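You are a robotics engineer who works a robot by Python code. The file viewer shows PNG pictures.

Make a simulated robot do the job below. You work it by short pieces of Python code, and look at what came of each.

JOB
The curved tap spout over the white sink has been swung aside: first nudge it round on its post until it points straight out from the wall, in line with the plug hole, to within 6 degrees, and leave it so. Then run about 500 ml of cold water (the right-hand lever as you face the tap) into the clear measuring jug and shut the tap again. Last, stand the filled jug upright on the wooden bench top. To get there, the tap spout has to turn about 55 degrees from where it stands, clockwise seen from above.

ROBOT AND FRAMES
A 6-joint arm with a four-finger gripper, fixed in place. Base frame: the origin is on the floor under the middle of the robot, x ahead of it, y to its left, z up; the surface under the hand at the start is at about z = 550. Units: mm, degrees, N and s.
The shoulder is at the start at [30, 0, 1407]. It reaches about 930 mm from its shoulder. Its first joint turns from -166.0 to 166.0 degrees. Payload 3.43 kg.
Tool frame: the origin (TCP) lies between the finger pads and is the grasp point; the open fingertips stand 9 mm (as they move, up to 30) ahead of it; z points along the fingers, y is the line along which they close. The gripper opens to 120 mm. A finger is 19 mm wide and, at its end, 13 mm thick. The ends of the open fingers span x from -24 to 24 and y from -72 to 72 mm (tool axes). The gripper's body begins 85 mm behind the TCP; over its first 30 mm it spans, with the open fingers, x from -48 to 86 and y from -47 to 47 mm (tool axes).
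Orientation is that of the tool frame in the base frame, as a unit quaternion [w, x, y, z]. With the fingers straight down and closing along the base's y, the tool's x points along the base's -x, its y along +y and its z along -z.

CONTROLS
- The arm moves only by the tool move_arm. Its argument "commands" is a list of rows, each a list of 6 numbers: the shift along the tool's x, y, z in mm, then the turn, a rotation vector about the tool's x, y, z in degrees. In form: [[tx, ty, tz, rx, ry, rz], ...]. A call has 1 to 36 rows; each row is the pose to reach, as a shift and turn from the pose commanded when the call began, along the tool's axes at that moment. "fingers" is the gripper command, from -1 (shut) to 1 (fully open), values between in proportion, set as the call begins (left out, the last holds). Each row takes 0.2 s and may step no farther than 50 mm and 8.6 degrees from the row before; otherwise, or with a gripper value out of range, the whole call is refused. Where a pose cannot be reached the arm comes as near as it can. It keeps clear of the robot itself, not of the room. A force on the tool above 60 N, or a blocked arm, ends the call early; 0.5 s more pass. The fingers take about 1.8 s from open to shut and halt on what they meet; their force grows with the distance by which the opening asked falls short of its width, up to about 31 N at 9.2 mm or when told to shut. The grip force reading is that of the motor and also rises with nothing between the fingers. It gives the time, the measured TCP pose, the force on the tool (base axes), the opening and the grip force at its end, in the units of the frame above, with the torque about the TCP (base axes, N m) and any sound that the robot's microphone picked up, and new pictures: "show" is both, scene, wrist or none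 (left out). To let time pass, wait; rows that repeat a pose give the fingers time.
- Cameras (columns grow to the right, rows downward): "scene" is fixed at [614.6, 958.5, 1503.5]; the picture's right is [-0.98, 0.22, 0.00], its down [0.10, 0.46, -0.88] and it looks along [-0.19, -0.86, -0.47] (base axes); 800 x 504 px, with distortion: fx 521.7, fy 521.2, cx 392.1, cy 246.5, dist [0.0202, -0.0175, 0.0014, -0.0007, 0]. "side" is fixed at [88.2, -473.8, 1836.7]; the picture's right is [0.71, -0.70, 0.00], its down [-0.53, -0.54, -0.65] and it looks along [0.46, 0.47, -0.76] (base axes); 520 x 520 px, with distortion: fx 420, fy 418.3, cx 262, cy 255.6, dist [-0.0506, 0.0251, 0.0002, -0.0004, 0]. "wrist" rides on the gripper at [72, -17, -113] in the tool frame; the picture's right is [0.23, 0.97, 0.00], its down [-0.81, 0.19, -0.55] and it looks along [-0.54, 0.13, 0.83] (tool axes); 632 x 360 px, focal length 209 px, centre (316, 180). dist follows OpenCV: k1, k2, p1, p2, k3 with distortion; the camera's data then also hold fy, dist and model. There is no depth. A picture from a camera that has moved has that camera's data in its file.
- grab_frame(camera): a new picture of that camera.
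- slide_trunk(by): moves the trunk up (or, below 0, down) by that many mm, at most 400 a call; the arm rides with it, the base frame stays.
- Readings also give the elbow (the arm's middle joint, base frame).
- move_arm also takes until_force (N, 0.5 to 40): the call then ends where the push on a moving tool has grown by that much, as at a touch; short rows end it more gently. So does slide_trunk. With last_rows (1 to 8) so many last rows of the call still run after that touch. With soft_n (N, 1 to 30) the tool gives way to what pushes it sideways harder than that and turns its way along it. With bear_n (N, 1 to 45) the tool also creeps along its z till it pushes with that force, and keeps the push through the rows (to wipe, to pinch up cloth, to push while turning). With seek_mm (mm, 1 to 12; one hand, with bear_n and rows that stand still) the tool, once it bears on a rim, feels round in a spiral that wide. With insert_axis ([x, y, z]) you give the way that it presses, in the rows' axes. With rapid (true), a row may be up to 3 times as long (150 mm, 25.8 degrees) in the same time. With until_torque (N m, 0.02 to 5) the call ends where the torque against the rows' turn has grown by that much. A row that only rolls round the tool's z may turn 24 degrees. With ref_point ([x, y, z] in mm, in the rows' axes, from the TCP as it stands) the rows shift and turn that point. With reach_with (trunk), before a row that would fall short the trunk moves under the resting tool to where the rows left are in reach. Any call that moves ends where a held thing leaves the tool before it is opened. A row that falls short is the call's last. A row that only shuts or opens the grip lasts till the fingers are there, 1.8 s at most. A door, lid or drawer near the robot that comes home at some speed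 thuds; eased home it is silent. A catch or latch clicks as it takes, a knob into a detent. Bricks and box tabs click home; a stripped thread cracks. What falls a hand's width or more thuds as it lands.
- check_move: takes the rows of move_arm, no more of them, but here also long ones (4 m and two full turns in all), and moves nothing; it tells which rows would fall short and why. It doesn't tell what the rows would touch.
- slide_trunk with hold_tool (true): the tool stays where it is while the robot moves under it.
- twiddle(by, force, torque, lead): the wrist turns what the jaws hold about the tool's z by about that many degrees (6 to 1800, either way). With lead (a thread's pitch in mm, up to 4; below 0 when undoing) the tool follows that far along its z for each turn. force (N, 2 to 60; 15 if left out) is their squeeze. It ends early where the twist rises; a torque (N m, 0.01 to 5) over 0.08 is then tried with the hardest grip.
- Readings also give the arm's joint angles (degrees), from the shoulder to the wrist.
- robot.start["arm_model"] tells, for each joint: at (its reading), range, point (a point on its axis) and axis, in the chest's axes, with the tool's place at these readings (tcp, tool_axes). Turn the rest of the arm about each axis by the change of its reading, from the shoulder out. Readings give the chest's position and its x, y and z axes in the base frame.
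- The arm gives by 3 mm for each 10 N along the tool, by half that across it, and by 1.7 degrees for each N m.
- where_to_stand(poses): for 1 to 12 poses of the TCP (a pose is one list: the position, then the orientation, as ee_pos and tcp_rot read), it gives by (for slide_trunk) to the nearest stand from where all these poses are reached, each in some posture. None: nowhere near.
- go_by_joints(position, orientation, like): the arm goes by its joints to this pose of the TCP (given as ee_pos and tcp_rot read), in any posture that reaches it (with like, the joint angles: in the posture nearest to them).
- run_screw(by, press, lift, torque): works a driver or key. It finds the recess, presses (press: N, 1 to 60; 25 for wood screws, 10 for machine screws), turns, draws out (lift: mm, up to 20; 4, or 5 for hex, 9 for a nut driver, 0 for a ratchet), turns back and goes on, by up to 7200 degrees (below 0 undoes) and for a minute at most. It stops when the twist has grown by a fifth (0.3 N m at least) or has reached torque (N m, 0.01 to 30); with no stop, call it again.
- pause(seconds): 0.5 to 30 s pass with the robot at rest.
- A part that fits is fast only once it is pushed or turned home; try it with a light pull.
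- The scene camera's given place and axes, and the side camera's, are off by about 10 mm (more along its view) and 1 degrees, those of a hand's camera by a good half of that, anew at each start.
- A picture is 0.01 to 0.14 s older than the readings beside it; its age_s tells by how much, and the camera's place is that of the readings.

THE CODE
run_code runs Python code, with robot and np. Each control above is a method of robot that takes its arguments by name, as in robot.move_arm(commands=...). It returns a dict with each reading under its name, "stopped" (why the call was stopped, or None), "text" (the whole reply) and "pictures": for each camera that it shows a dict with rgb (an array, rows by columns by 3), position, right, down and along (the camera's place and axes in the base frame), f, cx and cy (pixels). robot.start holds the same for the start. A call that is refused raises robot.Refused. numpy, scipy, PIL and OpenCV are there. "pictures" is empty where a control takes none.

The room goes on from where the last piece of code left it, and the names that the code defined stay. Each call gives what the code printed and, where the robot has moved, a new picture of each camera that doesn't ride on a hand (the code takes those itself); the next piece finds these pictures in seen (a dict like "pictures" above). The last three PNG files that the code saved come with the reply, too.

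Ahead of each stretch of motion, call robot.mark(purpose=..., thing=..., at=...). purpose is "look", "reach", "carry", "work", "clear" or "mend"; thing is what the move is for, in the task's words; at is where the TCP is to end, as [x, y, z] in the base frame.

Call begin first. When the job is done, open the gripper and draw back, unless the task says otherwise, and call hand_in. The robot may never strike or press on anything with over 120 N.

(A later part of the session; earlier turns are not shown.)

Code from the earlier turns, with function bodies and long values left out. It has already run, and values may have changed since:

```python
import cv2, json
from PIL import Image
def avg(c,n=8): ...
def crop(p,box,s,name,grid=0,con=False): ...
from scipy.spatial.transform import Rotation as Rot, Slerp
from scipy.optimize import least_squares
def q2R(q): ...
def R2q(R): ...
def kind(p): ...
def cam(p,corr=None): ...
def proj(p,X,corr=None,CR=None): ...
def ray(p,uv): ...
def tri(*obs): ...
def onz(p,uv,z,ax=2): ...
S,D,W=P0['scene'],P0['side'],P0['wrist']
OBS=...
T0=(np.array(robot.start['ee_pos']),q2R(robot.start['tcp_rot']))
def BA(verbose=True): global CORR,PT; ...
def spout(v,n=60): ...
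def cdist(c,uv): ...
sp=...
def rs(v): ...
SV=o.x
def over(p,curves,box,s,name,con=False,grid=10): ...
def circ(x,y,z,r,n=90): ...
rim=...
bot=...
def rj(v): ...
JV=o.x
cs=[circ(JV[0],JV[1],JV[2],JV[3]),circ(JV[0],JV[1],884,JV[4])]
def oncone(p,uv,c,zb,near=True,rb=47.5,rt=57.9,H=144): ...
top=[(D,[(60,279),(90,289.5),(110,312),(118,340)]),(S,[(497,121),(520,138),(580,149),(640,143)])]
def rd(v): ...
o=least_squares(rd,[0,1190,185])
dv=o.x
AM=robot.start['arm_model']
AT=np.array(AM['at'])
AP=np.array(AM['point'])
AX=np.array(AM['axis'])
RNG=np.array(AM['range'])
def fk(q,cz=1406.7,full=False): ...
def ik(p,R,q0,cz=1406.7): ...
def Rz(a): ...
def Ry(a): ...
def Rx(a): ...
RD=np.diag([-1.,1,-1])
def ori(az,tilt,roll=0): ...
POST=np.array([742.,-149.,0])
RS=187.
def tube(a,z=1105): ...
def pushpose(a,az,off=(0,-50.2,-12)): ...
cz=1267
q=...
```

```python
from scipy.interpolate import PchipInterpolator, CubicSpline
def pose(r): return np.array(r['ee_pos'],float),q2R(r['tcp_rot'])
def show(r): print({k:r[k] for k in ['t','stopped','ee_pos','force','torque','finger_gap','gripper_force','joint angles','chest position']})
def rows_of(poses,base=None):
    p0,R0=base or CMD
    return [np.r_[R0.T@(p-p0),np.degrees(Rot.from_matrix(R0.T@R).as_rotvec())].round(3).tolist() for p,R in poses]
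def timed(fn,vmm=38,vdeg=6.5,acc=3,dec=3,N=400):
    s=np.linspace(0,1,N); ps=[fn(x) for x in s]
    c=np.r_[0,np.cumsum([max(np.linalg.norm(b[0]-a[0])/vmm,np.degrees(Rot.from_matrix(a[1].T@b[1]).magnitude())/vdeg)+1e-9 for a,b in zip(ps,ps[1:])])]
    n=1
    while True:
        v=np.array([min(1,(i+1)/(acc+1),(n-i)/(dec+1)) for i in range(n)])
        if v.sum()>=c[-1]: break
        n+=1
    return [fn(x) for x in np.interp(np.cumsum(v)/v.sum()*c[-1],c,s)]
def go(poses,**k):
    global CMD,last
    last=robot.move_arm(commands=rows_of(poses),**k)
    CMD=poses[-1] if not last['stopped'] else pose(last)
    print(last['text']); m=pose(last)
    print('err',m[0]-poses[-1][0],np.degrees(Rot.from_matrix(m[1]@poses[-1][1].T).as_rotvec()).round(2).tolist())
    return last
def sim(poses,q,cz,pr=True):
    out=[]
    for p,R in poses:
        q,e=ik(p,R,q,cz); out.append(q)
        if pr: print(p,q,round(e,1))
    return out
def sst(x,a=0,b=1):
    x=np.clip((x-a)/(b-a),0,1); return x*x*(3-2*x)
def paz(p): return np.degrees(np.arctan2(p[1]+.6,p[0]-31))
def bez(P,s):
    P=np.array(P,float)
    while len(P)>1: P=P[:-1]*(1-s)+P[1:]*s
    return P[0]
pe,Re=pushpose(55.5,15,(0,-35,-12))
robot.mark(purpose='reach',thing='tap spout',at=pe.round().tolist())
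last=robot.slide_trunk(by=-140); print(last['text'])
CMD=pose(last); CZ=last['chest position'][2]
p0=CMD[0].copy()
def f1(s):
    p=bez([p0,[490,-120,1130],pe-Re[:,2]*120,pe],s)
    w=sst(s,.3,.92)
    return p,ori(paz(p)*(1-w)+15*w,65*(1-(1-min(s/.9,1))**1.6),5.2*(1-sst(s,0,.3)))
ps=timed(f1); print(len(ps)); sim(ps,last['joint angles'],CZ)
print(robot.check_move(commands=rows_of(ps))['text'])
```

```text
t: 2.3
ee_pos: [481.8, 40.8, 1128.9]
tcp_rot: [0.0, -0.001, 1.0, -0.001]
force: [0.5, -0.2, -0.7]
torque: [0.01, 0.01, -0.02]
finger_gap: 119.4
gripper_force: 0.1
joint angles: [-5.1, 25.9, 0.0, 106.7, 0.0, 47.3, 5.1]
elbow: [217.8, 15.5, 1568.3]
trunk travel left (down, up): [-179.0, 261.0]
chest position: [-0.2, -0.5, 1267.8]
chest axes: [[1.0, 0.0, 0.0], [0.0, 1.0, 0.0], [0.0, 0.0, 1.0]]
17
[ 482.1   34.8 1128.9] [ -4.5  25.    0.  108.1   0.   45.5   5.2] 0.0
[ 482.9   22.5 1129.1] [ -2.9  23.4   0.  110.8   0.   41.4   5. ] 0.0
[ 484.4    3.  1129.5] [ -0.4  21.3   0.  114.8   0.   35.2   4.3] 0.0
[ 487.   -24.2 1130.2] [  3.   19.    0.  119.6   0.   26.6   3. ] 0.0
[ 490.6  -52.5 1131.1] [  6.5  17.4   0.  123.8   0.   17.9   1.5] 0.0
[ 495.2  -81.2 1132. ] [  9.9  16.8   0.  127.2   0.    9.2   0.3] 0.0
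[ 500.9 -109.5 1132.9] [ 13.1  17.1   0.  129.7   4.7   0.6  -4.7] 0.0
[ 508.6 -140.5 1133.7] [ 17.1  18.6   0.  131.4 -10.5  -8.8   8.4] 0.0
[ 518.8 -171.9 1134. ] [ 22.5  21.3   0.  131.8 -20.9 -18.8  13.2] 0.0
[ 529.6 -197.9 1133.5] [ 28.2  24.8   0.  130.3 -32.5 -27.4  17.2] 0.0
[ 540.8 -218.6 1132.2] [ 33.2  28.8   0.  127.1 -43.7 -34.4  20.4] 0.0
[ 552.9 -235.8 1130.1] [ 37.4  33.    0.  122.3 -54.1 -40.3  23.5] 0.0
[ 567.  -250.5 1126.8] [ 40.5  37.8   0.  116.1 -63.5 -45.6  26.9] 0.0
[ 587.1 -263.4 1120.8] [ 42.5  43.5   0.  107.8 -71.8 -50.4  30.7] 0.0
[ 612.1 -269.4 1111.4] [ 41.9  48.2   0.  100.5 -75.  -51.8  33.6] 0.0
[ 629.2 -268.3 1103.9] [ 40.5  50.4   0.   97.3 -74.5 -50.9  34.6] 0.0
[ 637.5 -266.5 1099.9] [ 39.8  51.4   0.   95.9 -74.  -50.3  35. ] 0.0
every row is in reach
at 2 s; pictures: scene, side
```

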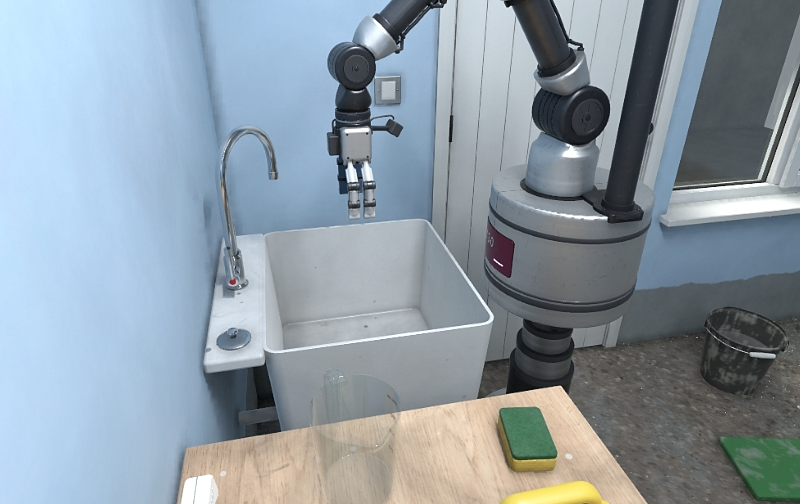

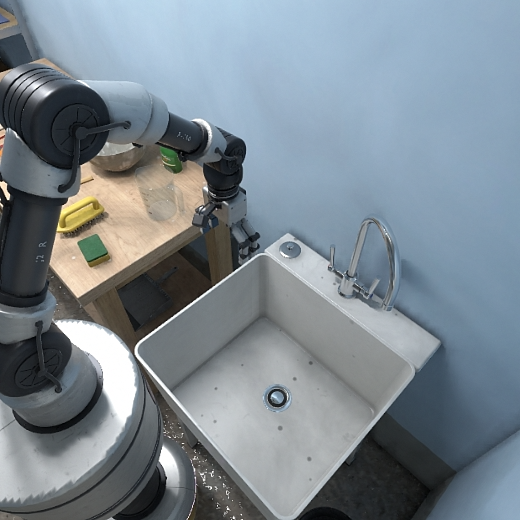

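```python
W1=avg('wrist',4); S1=seen['scene']; D1=seen['side']; T1=pose(last)
crop(W1,(0,0,632,360),2,'a.png',20)
def f1(s):
    p=bez([p0,[490,-140,1130],pe-Re[:,2]*120,pe],s)
    w=sst(s,.36,.92)
    return p,ori(paz(p)*(1-w)+15*w,65*(1-(1-min(s/.9,1))**1.6),5.2*(1-sst(s,0,.3)))
for acc in (2,3,4):
    ps=timed(f1,acc=acc); qs=sim(ps,last['joint angles'],CZ,False); print(acc,np.array(qs)[:,4],np.array(qs)[:,5])
print(np.array([R.T@(tube(55.5)-p) for p,R in ps[-7:]]))
```

```text
2 [  0.    0.    0.    0.    0.    0.   -0.   -5.  -17.4 -30.3 -42.1 -52.9 -62.7 -71.3 -75.1 -74.5 -74. ] [ 44.9  39.5  31.2  22.6  13.9   5.3  -3.2 -12.4 -21.9 -29.6 -35.7 -41.  -45.8 -50.2 -51.8 -50.9 -50.3]
3 [  0.    0.    0.    0.    0.    0.    0.1  -0.1  -7.7 -20.2 -32.5 -43.8 -54.1 -63.5 -71.7 -75.1 -74.5 -74. ] [ 45.6  41.7  35.8  27.6  19.3  10.9   2.6  -5.6 -14.9 -23.8 -30.8 -36.6 -41.6 -46.1 -50.5 -51.8 -50.8 -50.3]
4 [  0.    0.    0.    0.    0.    0.    0.   -0.   -5.  -17.4 -30.3 -42.1 -52.9 -62.7 -71.3 -75.1 -74.5 -74. ] [ 45.9  42.8  37.9  31.2  22.6  13.9   5.3  -3.2 -12.4 -21.9 -29.6 -35.7 -41.  -45.8 -50.2 -51.8 -50.9 -50.3]
[[-33.5 -63.3  95.5]
 [-20.8 -59.2  80.6]
 [-11.  -54.3  63.9]
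 [ -3.5 -47.   42.4]
 [ -0.4 -38.4  16. ]
 [ -0.  -35.3  -2.6]
 [  0.  -35.  -12. ]]
at 2 s; pictures: a.png
```

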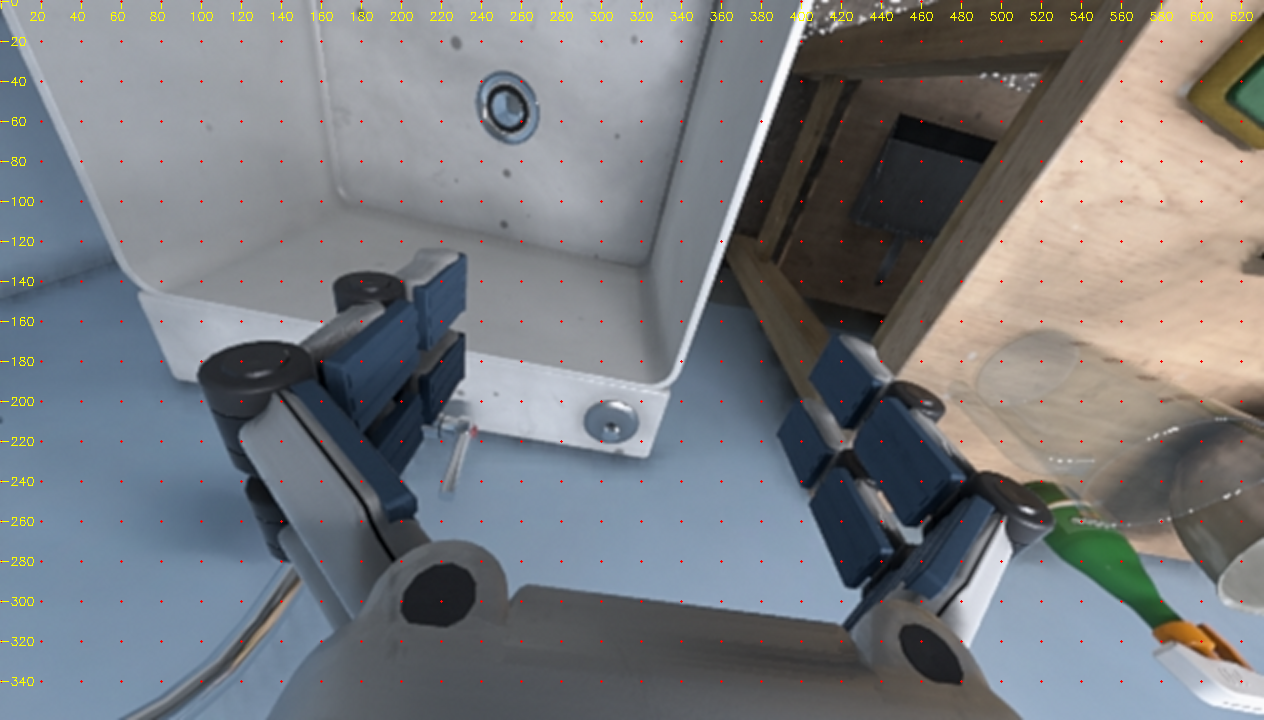

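```python
pe,Re=pushpose(55.5,15,(0,-28,-12))
def f1(s):
    p=bez([p0,[490,-140,1130],pe-Re[:,2]*120-Re[:,1]*20,pe],s)
    w=sst(s,.36,.92)
    return p,ori(paz(p)*(1-w)+15*w,65*(1-(1-min(s/.9,1))**1.6),5.2*(1-sst(s,0,.3)))
ps=timed(f1,acc=2); qs=sim(ps,last['joint angles'],CZ,False); print(np.array(qs)[:,4],np.array(qs)[:,5])
assert np.abs(np.array(qs)[:,5]).min()>1.5
robot.mark(purpose='reach',thing='tap spout',at=pe.round().tolist())
go(ps,fingers=1)
W2=avg('wrist',4); T2=pose(last); crop(W2,(0,0,632,360),2,'a.png',20)
```

```text
[  0.    0.    0.    0.    0.    0.    0.6  -1.4 -11.4 -24.3 -36.3 -47.2 -57.2 -66.1 -73.8 -76.7 -75.8 -75.1] [ 45.   40.   32.2  24.2  16.1   8.1   0.2  -7.8 -16.9 -24.9 -31.4 -36.8 -41.6 -46.1 -50.5 -51.8 -50.8 -50.4]
Traceback (most recent call last):
  File "code13", line 8, in <module>
    assert np.abs(np.array(qs)[:,5]).min()>1.5
           ^^^^^^^^^^^^^^^^^^^^^^^^^^^^^^^^^^^
AssertionError
at 2 s; pictures: none, as the robot has not moved
```

```python
ps=timed(f1,acc=3); qs=sim(ps,last['joint angles'],CZ,False); print(np.array(qs)[:,4],np.array(qs)[:,5])
assert np.abs(np.array(qs)[:,5]).min()>1.5
robot.mark(purpose='reach',thing='tap spout',at=pe.round().tolist())
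go(ps,fingers=1)
W2=avg('wrist',4); T2=pose(last); over(W2,[spout(SV)],(0,0,632,360),2,'a.png',grid=20)
```

```text
[  0.    0.    0.    0.    0.    0.    0.1  -0.2  -8.4 -21.5 -34.2 -45.7 -56.1 -65.4 -73.5 -76.8 -75.8 -75.1] [ 45.6  41.7  35.7  27.5  19.2  10.9   2.7  -5.4 -14.6 -23.3 -30.3 -36.  -41.1 -45.8 -50.3 -51.8 -50.9 -50.4]
t: 6.3
ee_pos: [637.5, -273.8, 1099.0]
tcp_rot: [0.531, -0.111, 0.837, 0.072]
force: [-0.5, -0.3, -0.4]
torque: [0.03, -0.01, 0.04]
finger_gap: 119.4
gripper_force: 0.1
joint angles: [40.3, 52.3, 0.0, 94.3, -75.4, -50.5, 36.2]
elbow: [261.2, -196.7, 1451.5]
joints allow a turn about the tool's z of: [130.0, -200.0]
trunk travel left (down, up): [-179.0, 261.0]
chest position: [-0.4, -0.5, 1267.7]
chest axes: [[1.0, 0.0, 0.0002], [0.0, 1.0, 0.0], [-0.0002, 0.0, 1.0]]
err [-1.8 -0.5 -0.9] [0.1, 0.23, 0.21]
at 6 s; pictures: scene, side, a.png
```

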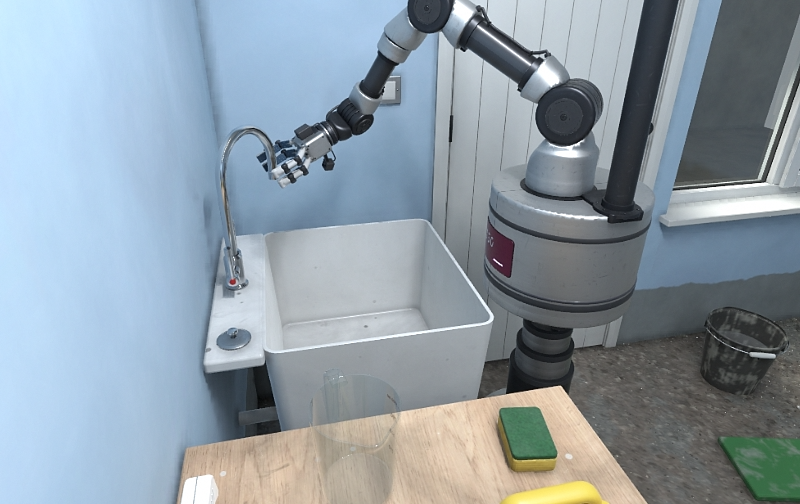

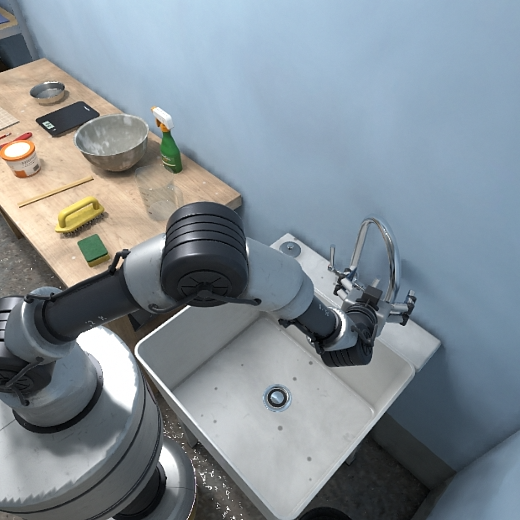

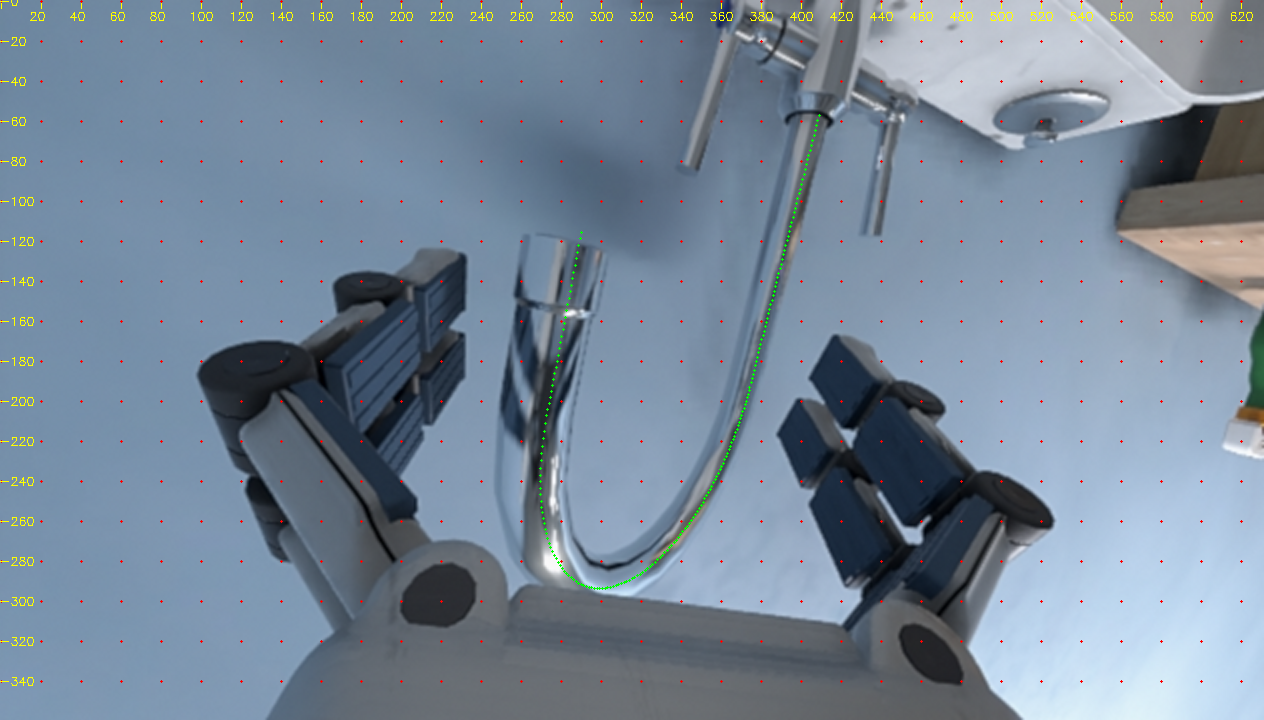

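```python
def f2(s):
    yo=-28-22*min(1,s/.14)
    u=np.clip((s-.09)/.91,0,1)
    return pushpose(55.5-56*u,15*(1-u),(0,yo,-12))
ps=timed(f2,vmm=13,acc=2,dec=3); print(len(ps))
robot.mark(purpose='work',thing='tap spout',at=ps[-1][0].round().tolist())
go(ps)
W3=avg('wrist',4); T3=pose(last); SV2=SV.copy(); SV2[2]=0; over(W3,[spout(SV2)],(0,0,632,360),2,'a.png',grid=20)
```

```text
18
t: 10.2
ee_pos: [564.2, -99.2, 1098.5]
tcp_rot: [0.537, -0.001, 0.843, 0.002]
force: [0.1, -0.6, 0.1]
torque: [0.0, 0.01, -0.07]
finger_gap: 120.0
gripper_force: 0.1
joint angles: [17.6, 38.3, 0.0, 134.6, -19.0, -58.2, 2.7]
elbow: [267.8, -70.7, 1518.8]
joints allow a turn about the tool's z of: [170.0, -170.0]
trunk travel left (down, up): [-179.0, 261.0]
chest position: [-0.3, -0.5, 1267.7]
chest axes: [[1.0, 0.0, 0.0001], [0.0, 1.0, 0.0], [-0.0001, 0.0, 1.0]]
err [-1.7 -1.8 -1.4] [0.13, 0.0, 0.22]
at 10 s; pictures: scene, side, a.png
```

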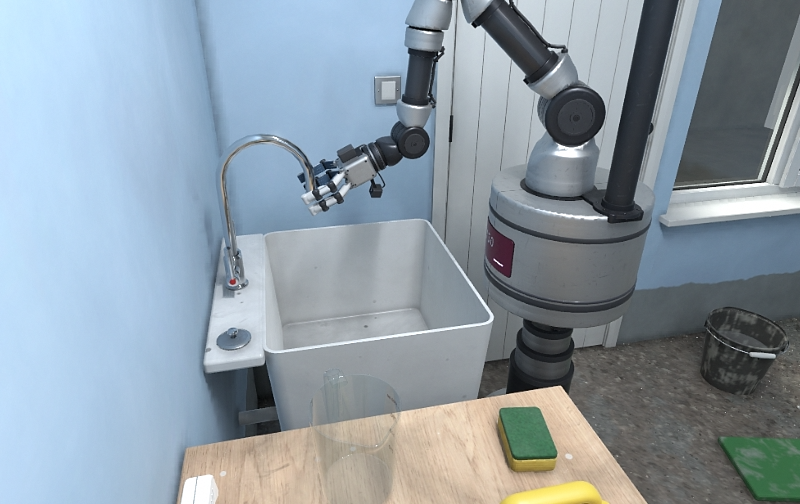

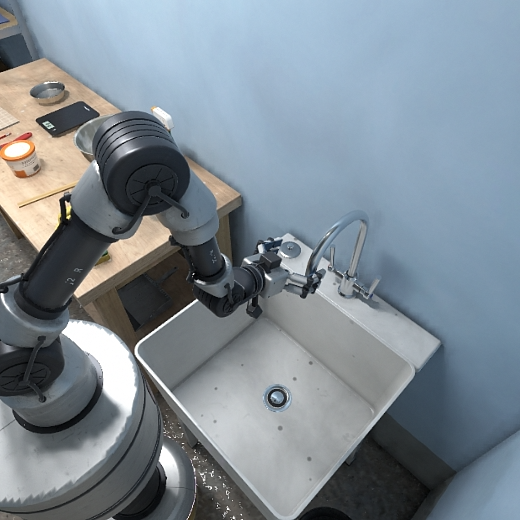

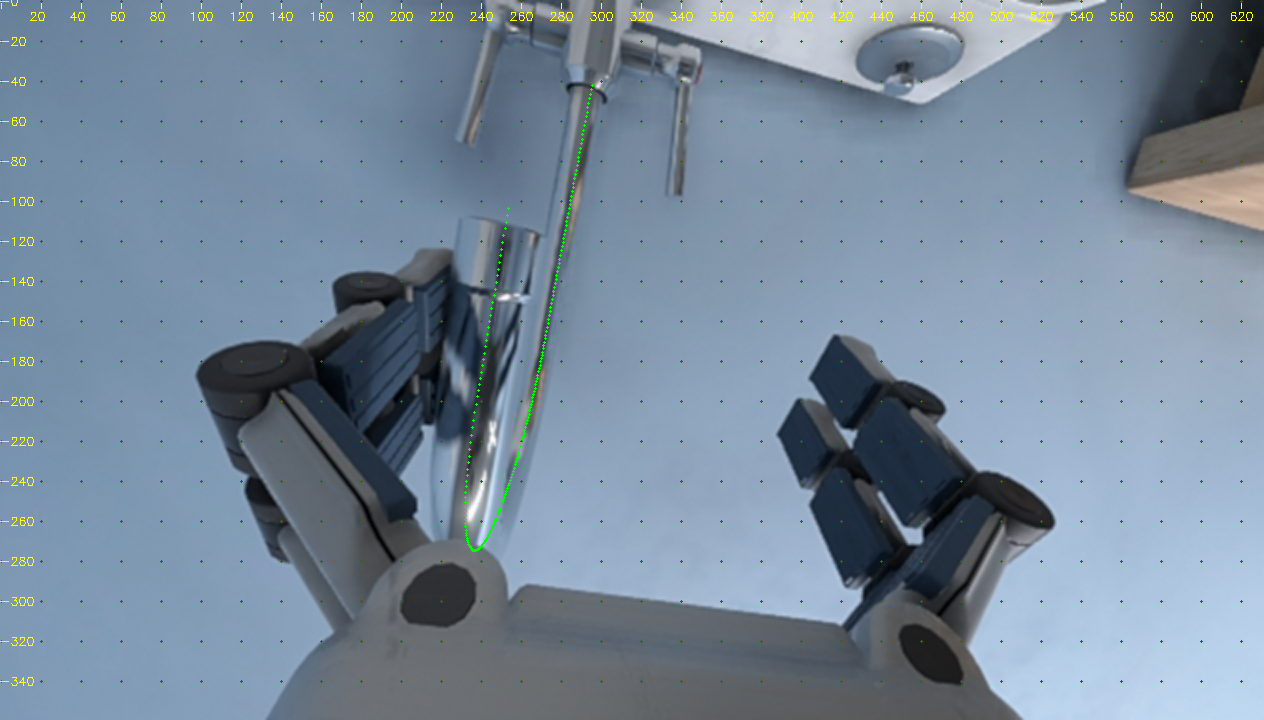

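```python
crop(W2,(320,0,600,130),5,'a.png',10)
crop(W3,(210,0,500,130),5,'b.png',10)
crop(W1,(200,0,360,260),5,'c.png',10)
```

```text
at 10 s; pictures: a.png, b.png, c.png
```

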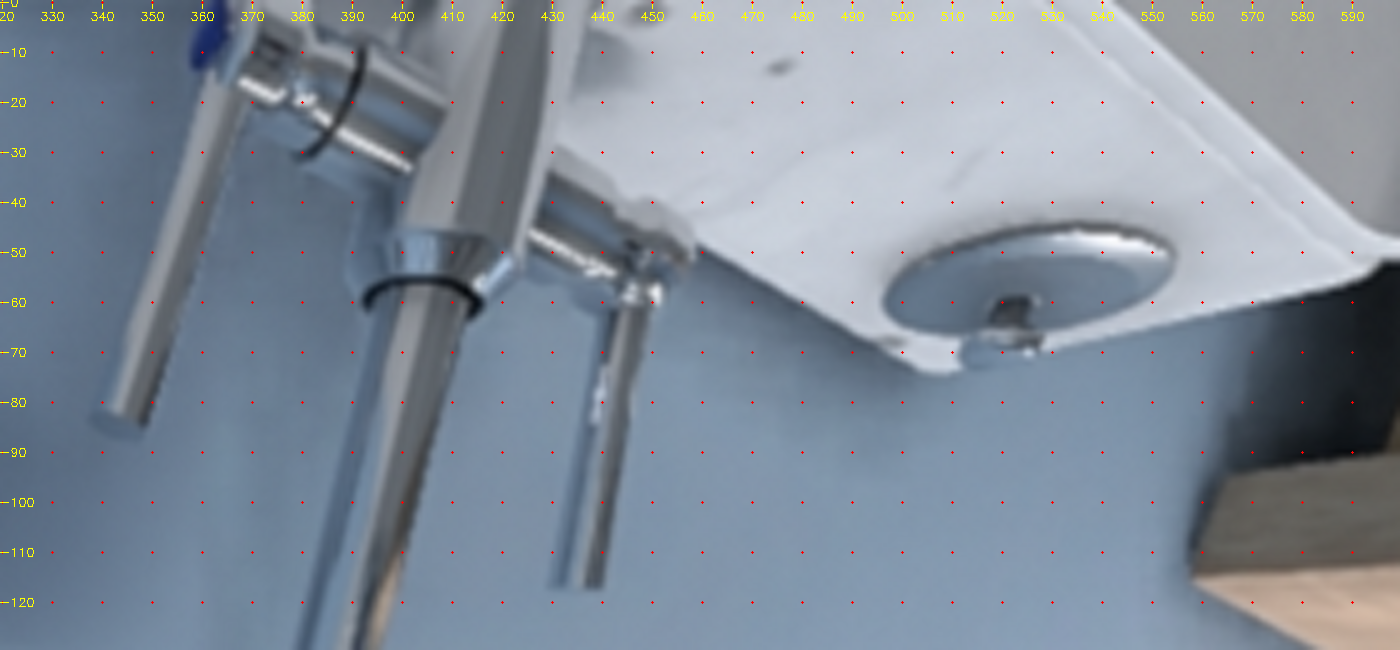

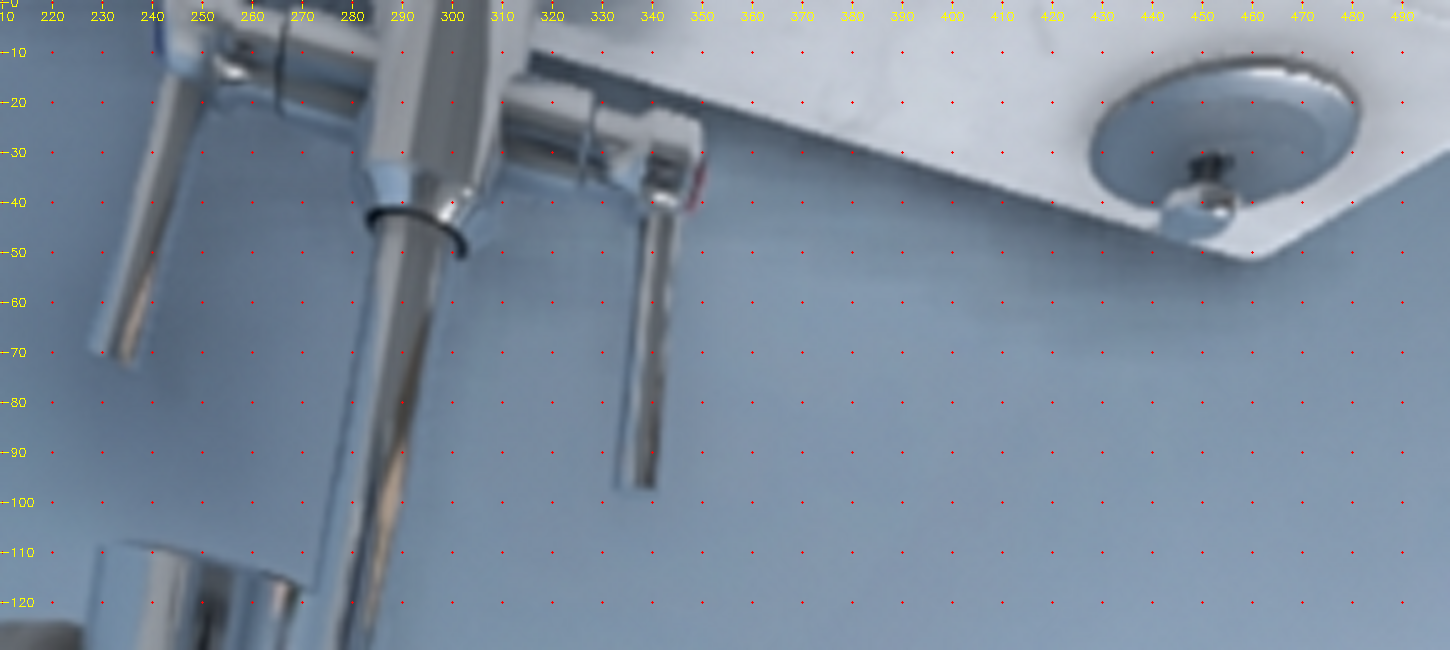

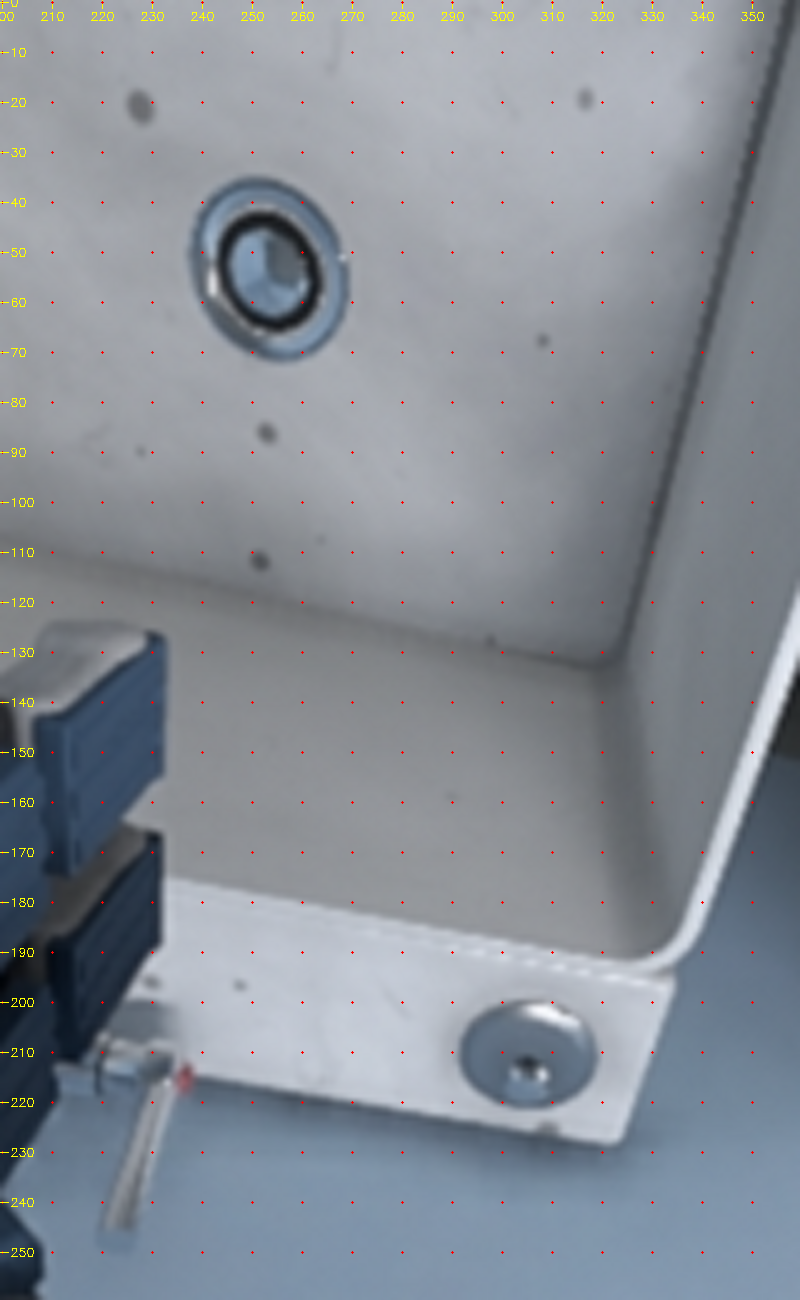

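```python
for n,uv in dict(drain=(253.4,53.8),f1=(252.9,86.2),f2=(251.5,111.7),f3=(308.2,67.6),f4=(316.7,19.3),f5=(227.7,20.9),st1=(229.8,196),st2=(247.5,196.6),st3=(309,225.2),plug=(305.2,210.3),red=(236.6,215.3),ledgeBL=(324,228.8),ledgeFL=(335,195.5)).items(): OBS[n].append((W1,uv))
OBS['st2'].append((W2,(475.5,12.8))); OBS['st1'].append((W2,(448.5,2.2))); OBS['st3'].append((W2,(497,68)))
OBS['plug']+= [(W2,(524.5,56.3)),(W3,(453.8,27.3))]
OBS['red'].append((W3,(349,36.3)))
OBS['hot']=[(W,(245.3,198.5)),(D,(332.3,246)),(W1,(222.8,247)),(W2,(434.7,116.5)),(W3,(336.6,97.3))]
OBS['cold']=[(D,(378,278)),(W2,(343.2,84)),(W3,(232.2,71.5))]
OBS['blue']=[(D,(370.8,295.3)),(W2,(361.2,6.8))]
OBS['tip'].append((W2,(282,122)))
BA()
S3,D3=seen['scene'],seen['side']
print('post',tri((W2,(404,61)),(W3,(292.7,47.5)),(D,(351.5,273.3))))
print('nozzle now',onz(W3,(250,114),PT['tip'][2]),onz(W3,(250,114),554,0))
o=least_squares(rj,JV); JV=o.x; print('jug',JV)
o=least_squares(rs,SV); SV=o.x; print('spout',SV)
SV2=SV.copy(); SV2[2]=0
over(D3,[spout(SV2,20)],(290,195,400,310),8,'a.png'); over(W3,[spout(SV2)],(160,0,400,300),3,'b.png')
cs=[circ(JV[0],JV[1],JV[2],JV[3]),circ(JV[0],JV[1],884,JV[4])]
over(W1,cs,(460,150,632,290),7,'c.png',True)
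```

```text
{'scene': [1.77, -1.24, -5.19, 0.59, -0.16, -0.05], 'side': [-5.27, 3.73, -3.78, -0.51, 0.39, -0.14], 'wrist': [-3.52, -3.2, -5.01, 0.16, -0.47, -0.03]} 30.60925865432317
st1 [ 739.7 -110.8  860.3] [0.03, 0.17, 0.1, 0.31, 0.08]
st2 [731.5 -70.8 860.4] [0.05, 0.23, 0.19, 0.19, 0.04]
st3 [789.4  87.3 860.4] [0.28, 0.35, 0.28, 0.43, 0.25]
plug [740.9  68.1 862.3] [0.3, 0.47, 0.16, 0.64, 0.2, 0.4]
ledgeBL [794.6 127.  857.6] [0.18, 0.62, 0.37, 0.33]
ledgeFL [684.2 126.  857.4] [0.62, 1.15, 0.12, 0.39]
ledgeBR [ 795.4 -429.8  857.8] [0.48, 0.25, 0.8]
ledgeFR [ 684.9 -427.7  857.7] [0.02, 1.05, 1.26]
wspot [243.9 488.2 880.6] [0.08, 0.19, 0.15]
sponge [296.8 456.  909.8] [0.56, 1.01, 0.86]
drain [ 473.2 -153.4  549.8] [0.16, 0.01, 0.13]
f1 [ 558.9 -148.6  552. ] [0.04, 0.09, 0.04]
f2 [ 637.9 -147.9  552.4] [0.02, 0.19, 0.17]
f3 [471.1   5.6 551.5] [0.05, 0.01, 0.04]
f4 [356.5   4.1 551. ] [0.05, 0.02, 0.04]
f5 [ 413.  -224.4  550.6] [0.03, 0.15, 0.1]
f6 [ 409.5 -343.7  551. ] [0.07, 0.09, 0.11]
f7 [ 371.2 -381.7  550.2] [0.04, 0.03]
ws2 [551.6 406.4 880.6] [0.05, 0.22, 0.16]
ws3 [604.9 414.3 880.1] [0.19, 0.68, 0.09]
red [744.1 -78.6 911.2] [0.14, 0.35, 0.15, 0.33]
tip [ 635.5 -306.7 1063.1] [0.5, 0.85, 2.32, 0.77]
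hot [744.  -76.9 994. ] [0.48, 0.16, 0.19, 0.43, 0.76]
cold [ 743.3 -226.7  994.8] [0.37, 0.31, 0.57]
blue [ 747.9 -223.1  908.4] [0.0, 0.0]
[[-0.3, 0.5], [-0.3, 0.4], [0.1, 0.3], [0.2, 0.1], [0.1, 0.4], [-0.2, 0.3], [-0.3, -0.5], [2.2, 0.4], [1.8, 0.2], [2.1, 1.0], [1.7, 0.9], [-2.4, -1.8], [-2.3, -0.1], [-2.7, -0.6], [-2.9, -0.5]]
post (array([ 743.5, -152.1,  944.4]), [0.55, 0.61, 0.35])
nozzle now [ 571.5 -154.3 1063.1] [ 554.  -150.2 1064.8]
jug [ 553.8  467.5 1025.5   58.2   49. ]
spout [ 742.4 -151.3   55.4   94.4 1115.6 1063. ]
at 10 s; pictures: a.png, b.png, c.png
```

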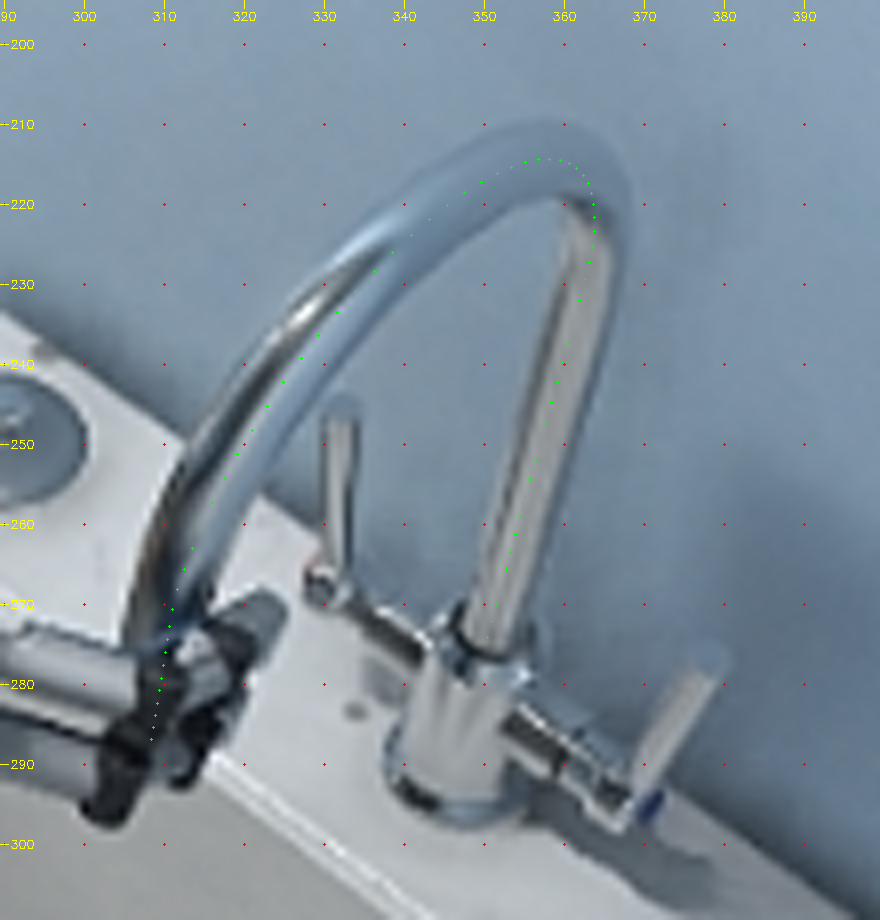

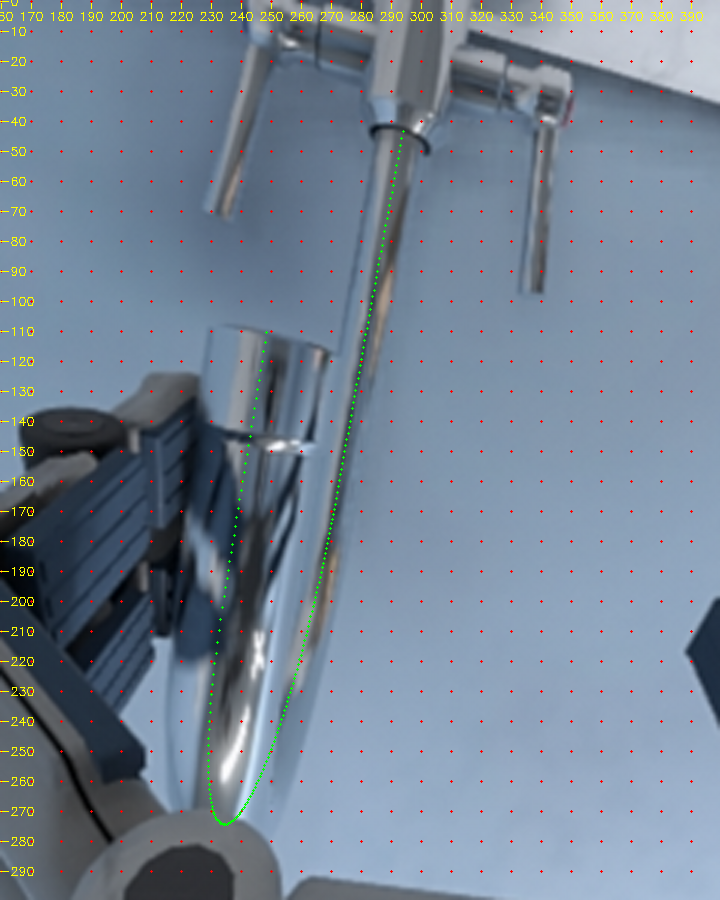

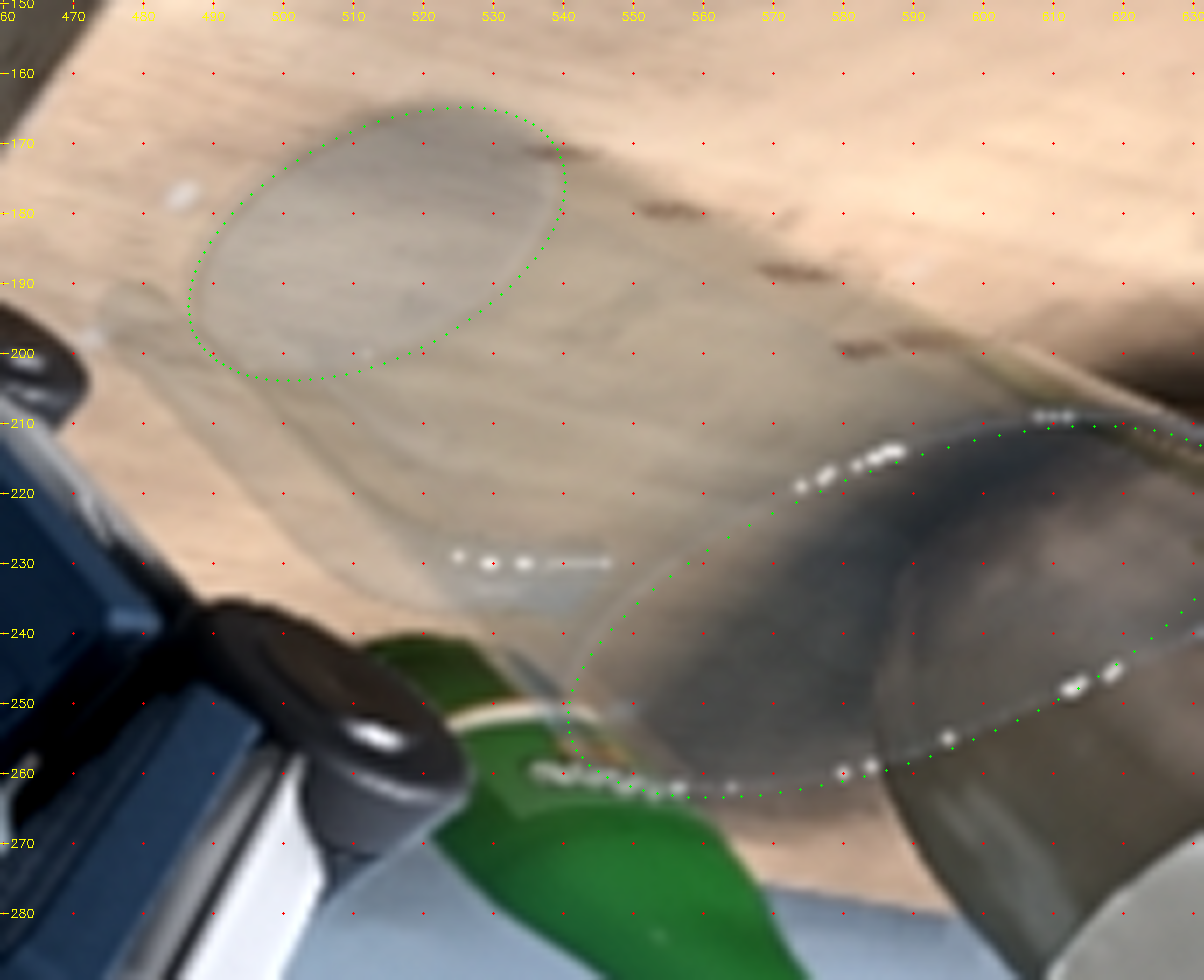

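```python
def totool(p,T,uv,x=24):
    C,d=ray(p,uv); C=T[1].T@(C-T[0]); d=T[1].T@d; return C+d*(x-C[0])/d[0]
for uv in [(232.5,126.5),(210,144),(206,150),(166,183),(153,190),(416.5,167.5),(439,193),(445,200),(480,240)]: print(uv,totool(W,T0,uv))
CMD=(CMD[0]+np.array([-1.7,-1.1,-1.2]),Rot.from_rotvec(np.radians([.1,.1,.2])).as_matrix()@CMD[1])
def handpts(gap=120):
    h=gap/2; tip=9 if gap>110 else 30; P=[]
    for sy in (-1,1):
        for x in (-24,0,24):
            for z in np.linspace(tip-60,tip,7): P+=[(x,sy*h,z),(x,sy*(h+(13 if z>tip-20 else 22)),z)]
    for z in np.linspace(-150,-75,8):
        for x in (-48,-20,10,32):
            for y in (-47,-20,20,47): P.append((x,y,z))
    for x in (60,98):
        for y in (-38,5):
            for z in (-145,-105): P.append((x,y,z))
    return np.array(P,float)
SP=spout(SV2,30)
def armsph(q,cz):
    p,R,J=fk(q,cz,True); o=[]
    for a,b,r in [(J[1],J[3],45),(J[3],J[3],65),(J[4],J[5],42),(J[5],J[5],58),(J[5],p-R[:,2]*150,40)]:
        o+=[np.r_[a+(b-a)*t,r] for t in np.linspace(0,1,8)]
    return np.array(o)
def sinkd(X):
    # distance to sink walls / ledge / bench / wall for points
    X=np.atleast_2d(X); B=[((198,-435,540),(212,128,860)),((676,-435,540),(686,128,860)),((198,-435,540),(686,-421,860)),((198,116,540),(686,128,860)),((684,-432,838),(797,128,860)),((180,348,840),(797,1500,880)),((797,-900,0),(900,1500,2500))]
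    return np.min([np.linalg.norm(np.maximum(np.maximum(np.array(a)-X,X-np.array(b)),0),axis=1) for a,b in B],0)
def clear(poses,q,gap=120,extra=None):
    H=handpts(gap)
    if extra is not None: H=np.r_[H,extra]
    for p,R in poses:
        q,e=ik(p,R,q,CZ); X=p+H@R.T; A=armsph(q,CZ)
        d1=np.linalg.norm(X[:,None]-SP[None],axis=2).min()-11
        d2=(np.linalg.norm(A[:,None,:3]-SP[None],axis=2).min(1)-A[:,3]).min()-11
        print(p,q,round(e,1),'spout h/a',round(d1),round(d2),'room h/a',round(sinkd(X).min()),round((sinkd(A[:,:3])-A[:,3]).min()))
def slerp(Ra,Rb,s): return Ra@Rot.from_rotvec(Rot.from_matrix(Ra.T@Rb).as_rotvec()*s).as_matrix()
pa,Ra=CMD; pb=np.array([495,-100,1120.]); Rb=ori(0,55)
psA=timed(lambda s:(bez([pa,pa+[-8,-22,3],pb+[10,-15,0],pb],s),slerp(Ra,Rb,s)),vmm=28,acc=2,dec=1)
clear(psA,last['joint angles'])
hd=np.array([np.cos(np.radians(-77)),np.sin(np.radians(-77)),0]); Rg=ori(103,55)
pg=np.array([JV[0],JV[1],985])+102*hd; pc=pg-70*Rg[:,2]
psB=timed(lambda s:(bez([pb,pb+[0,150,0],pc-Rg[:,2]*100,pc],s),ori(103*sst(s,.03,1),55)),vmm=42,vdeg=8,acc=2,dec=3)
clear(psB,sim(psA,last['joint angles'],CZ,False)[-1])
```

```text
(232.5, 126.5) [ 24.  -61.    8.8]
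(210, 144) [ 24.  -62.9 -18.4]
(206, 150) [ 24.  -62.1 -25. ]
(166, 183) [ 24.  -63.8 -53.4]
(153, 190) [ 24.  -65.2 -58.1]
(416.5, 167.5) [24.  60.5  6.9]
(439, 193) [ 24.   62.3 -21. ]
(445, 200) [ 24.   62.5 -27.2]
(480, 240) [ 24.  64. -54.]
[ 560.1 -104.8 1100.2] [ 18.9  37.    0.  135.  -20.7 -56.3   3.2] 0.0 spout h/a 3 91 room h/a 218 314
[ 547.1 -111.5 1104.8] [ 20.6  34.5   0.  136.6 -22.8 -53.6   4. ] 0.0 spout h/a 9 101 room h/a 230 322
[ 525.3 -112.8 1112.1] [ 21.9  30.5   0.  139.8 -24.7 -50.5   4.8] 0.0 spout h/a 12 121 room h/a 252 333
[ 503.9 -107.1 1118.4] [ 21.9  26.3   0.  143.1 -25.3 -47.1   5.4] 0.0 spout h/a 23 143 room h/a 272 339
[ 495. -100. 1120.] [ 20.9  24.3   0.  144.4 -24.6 -44.5   5.7] 0.0 spout h/a 29 152 room h/a 275 341
[ 495.3  -86.1 1119.9] [ 18.1  24.    0.  145.2 -21.2 -44.8   4.7] 0.0 spout h/a 28 155 room h/a 268 341
[ 497.6  -58.3 1119.1] [ 13.2  23.9   0.  146.  -16.7 -45.2   3.5] 0.0 spout h/a 29 162 room h/a 255 342
[ 504.5  -17.1 1116.5] [  8.3  24.7   0.  145.2 -17.2 -45.3   3.6] 0.0 spout h/a 54 170 room h/a 240 333
[ 513.4   20.3 1112.8] [  5.9  26.3   0.  142.9 -23.8 -44.9   5.3] 0.0 spout h/a 83 172 room h/a 230 322
[ 522.    50.4 1108.9] [  5.   28.1   0.  139.7 -32.5 -44.4   8. ] 0.0 spout h/a 106 170 room h/a 224 313
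[ 530.3   77.  1104.8] [  4.4  30.2   0.  135.7 -42.3 -44.   11.5] 0.0 spout h/a 122 167 room h/a 212 306
[ 538.5  101.4 1100.5] [  4.   32.7   0.  131.  -52.6 -43.9  15.8] 0.0 spout h/a 143 164 room h/a 197 299
[ 546.4  124.5 1095.8] [  3.3  35.4   0.  125.7 -63.2 -44.4  20.7] 0.0 spout h/a 148 150 room h/a 183 292
[ 554.2  146.7 1090.8] [  2.5  38.4   0.  119.6 -73.6 -45.6  26. ] 0.0 spout h/a 140 131 room h/a 171 275
[ 561.8  168.5 1085.3] [  1.4  41.8   0.  112.8 -83.5 -47.6  31.3] 0.0 spout h/a 142 115 room h/a 160 253
[ 569.1  190.3 1079.2] [  0.1  45.6   0.  105.3 -92.7 -50.5  36.3] 0.0 spout h/a 153 105 room h/a 149 230
[ 576.1  212.4 1072.3] [  -1.6   49.9    0.    96.9 -101.   -54.2   41. ] 0.0 spout h/a 175 105 room h/a 140 205
[ 582.7  235.6 1064. ] [  -3.5   54.8    0.    87.5 -108.2  -58.8   45.2] 0.0 spout h/a 202 117 room h/a 132 170
[ 588.5  261.4 1053.5] [  -5.9   60.5    0.    76.6 -114.4  -64.    49.2] 0.0 spout h/a 231 141 room h/a 123 136
[ 591.5  285.7 1041.6] [  -8.2   65.9    0.    67.  -118.1  -68.2   52.1] 0.0 spout h/a 261 169 room h/a 115 112
[ 591.1  303.7 1031. ] [  -9.9   69.1    0.    62.  -119.2  -69.7   53.5] 0.0 spout h/a 282 190 room h/a 114 104
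[ 589.6  312.3 1025.2] [ -10.7   70.     0.    61.  -119.   -69.4   53.6] 0.0 spout h/a 291 200 room h/a 115 104
at 10 s; pictures: none, as the robot has not moved
```

```python
Rb=ori(0,52)
psA=timed(lambda s:(bez([pa,pa+[-8,-22,3],pb+[10,-15,0],pb],s),slerp(Ra,Rb,s)),vmm=28,acc=2,dec=1)
psB=timed(lambda s:(bez([pb,pb+[0,150,0],pc-Rg[:,2]*100,pc],s),ori(103*sst(s,.02,1),52+3*sst(s,.3,1))),vmm=42,vdeg=8,acc=2,dec=3)
robot.mark(purpose='clear',thing='tap spout',at=pb.tolist())
go(psA)
print(robot.check_move(commands=rows_of(psB))['text'])
robot.mark(purpose='reach',thing='clear measuring jug',at=pg.round().tolist())
go(psB,fingers=0.0)
W4=avg('wrist',8); T4=pose(last); crop(W4,(0,0,632,360),2,'a.png',20)
cs=[circ(JV[0],JV[1],JV[2],JV[3]),circ(JV[0],JV[1],881,JV[4])]
over(W4,cs,(180,0,480,270),4,'b.png',True)
```

```text
t: 11.8
ee_pos: [495.4, -98.4, 1119.5]
tcp_rot: [0.441, 0.002, 0.898, 0.0]
force: [0.2, 0.7, 1.7]
torque: [0.01, -0.01, 0.0]
finger_gap: 119.4
gripper_force: 0.0
joint angles: [20.0, 23.0, 0.0, 143.0, -25.1, -39.3, 7.6]
elbow: [193.4, -61.2, 1578.2]
joints allow a turn about the tool's z of: [160.0, -180.0]
trunk travel left (down, up): [-179.0, 261.0]
chest position: [-0.2, -0.5, 1267.7]
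chest axes: [[1.0, 0.0, 0.0], [0.0, 1.0, 0.0], [0.0, 0.0, 1.0]]
err [ 0.4  1.6 -0.5] [0.1, -0.31, -0.21]
every row is in reach
t: 15.7
ee_pos: [592.3, 313.0, 1024.2]
tcp_rot: [-0.289, 0.693, -0.554, -0.36]
force: [0.0, 0.1, 0.7]
torque: [0.07, -0.01, -0.02]
finger_gap: 59.6
gripper_force: 0.0
joint angles: [-10.7, 70.2, 0.0, 60.5, -118.9, -69.1, 54.0]
elbow: [366.6, 65.0, 1355.1]
joints allow a turn about the tool's z of: [110.0, -220.0]
trunk travel left (down, up): [-179.0, 261.0]
chest position: [-0.2, -0.6, 1267.7]
chest axes: [[1.0, 0.0, 0.0], [0.0, 1.0, 0.0001], [0.0, -0.0001, 1.0]]
err [ 2.7  0.7 -1. ] [0.0, -0.1, -0.33]
at 16 s; pictures: scene, side, a.png, b.png
```

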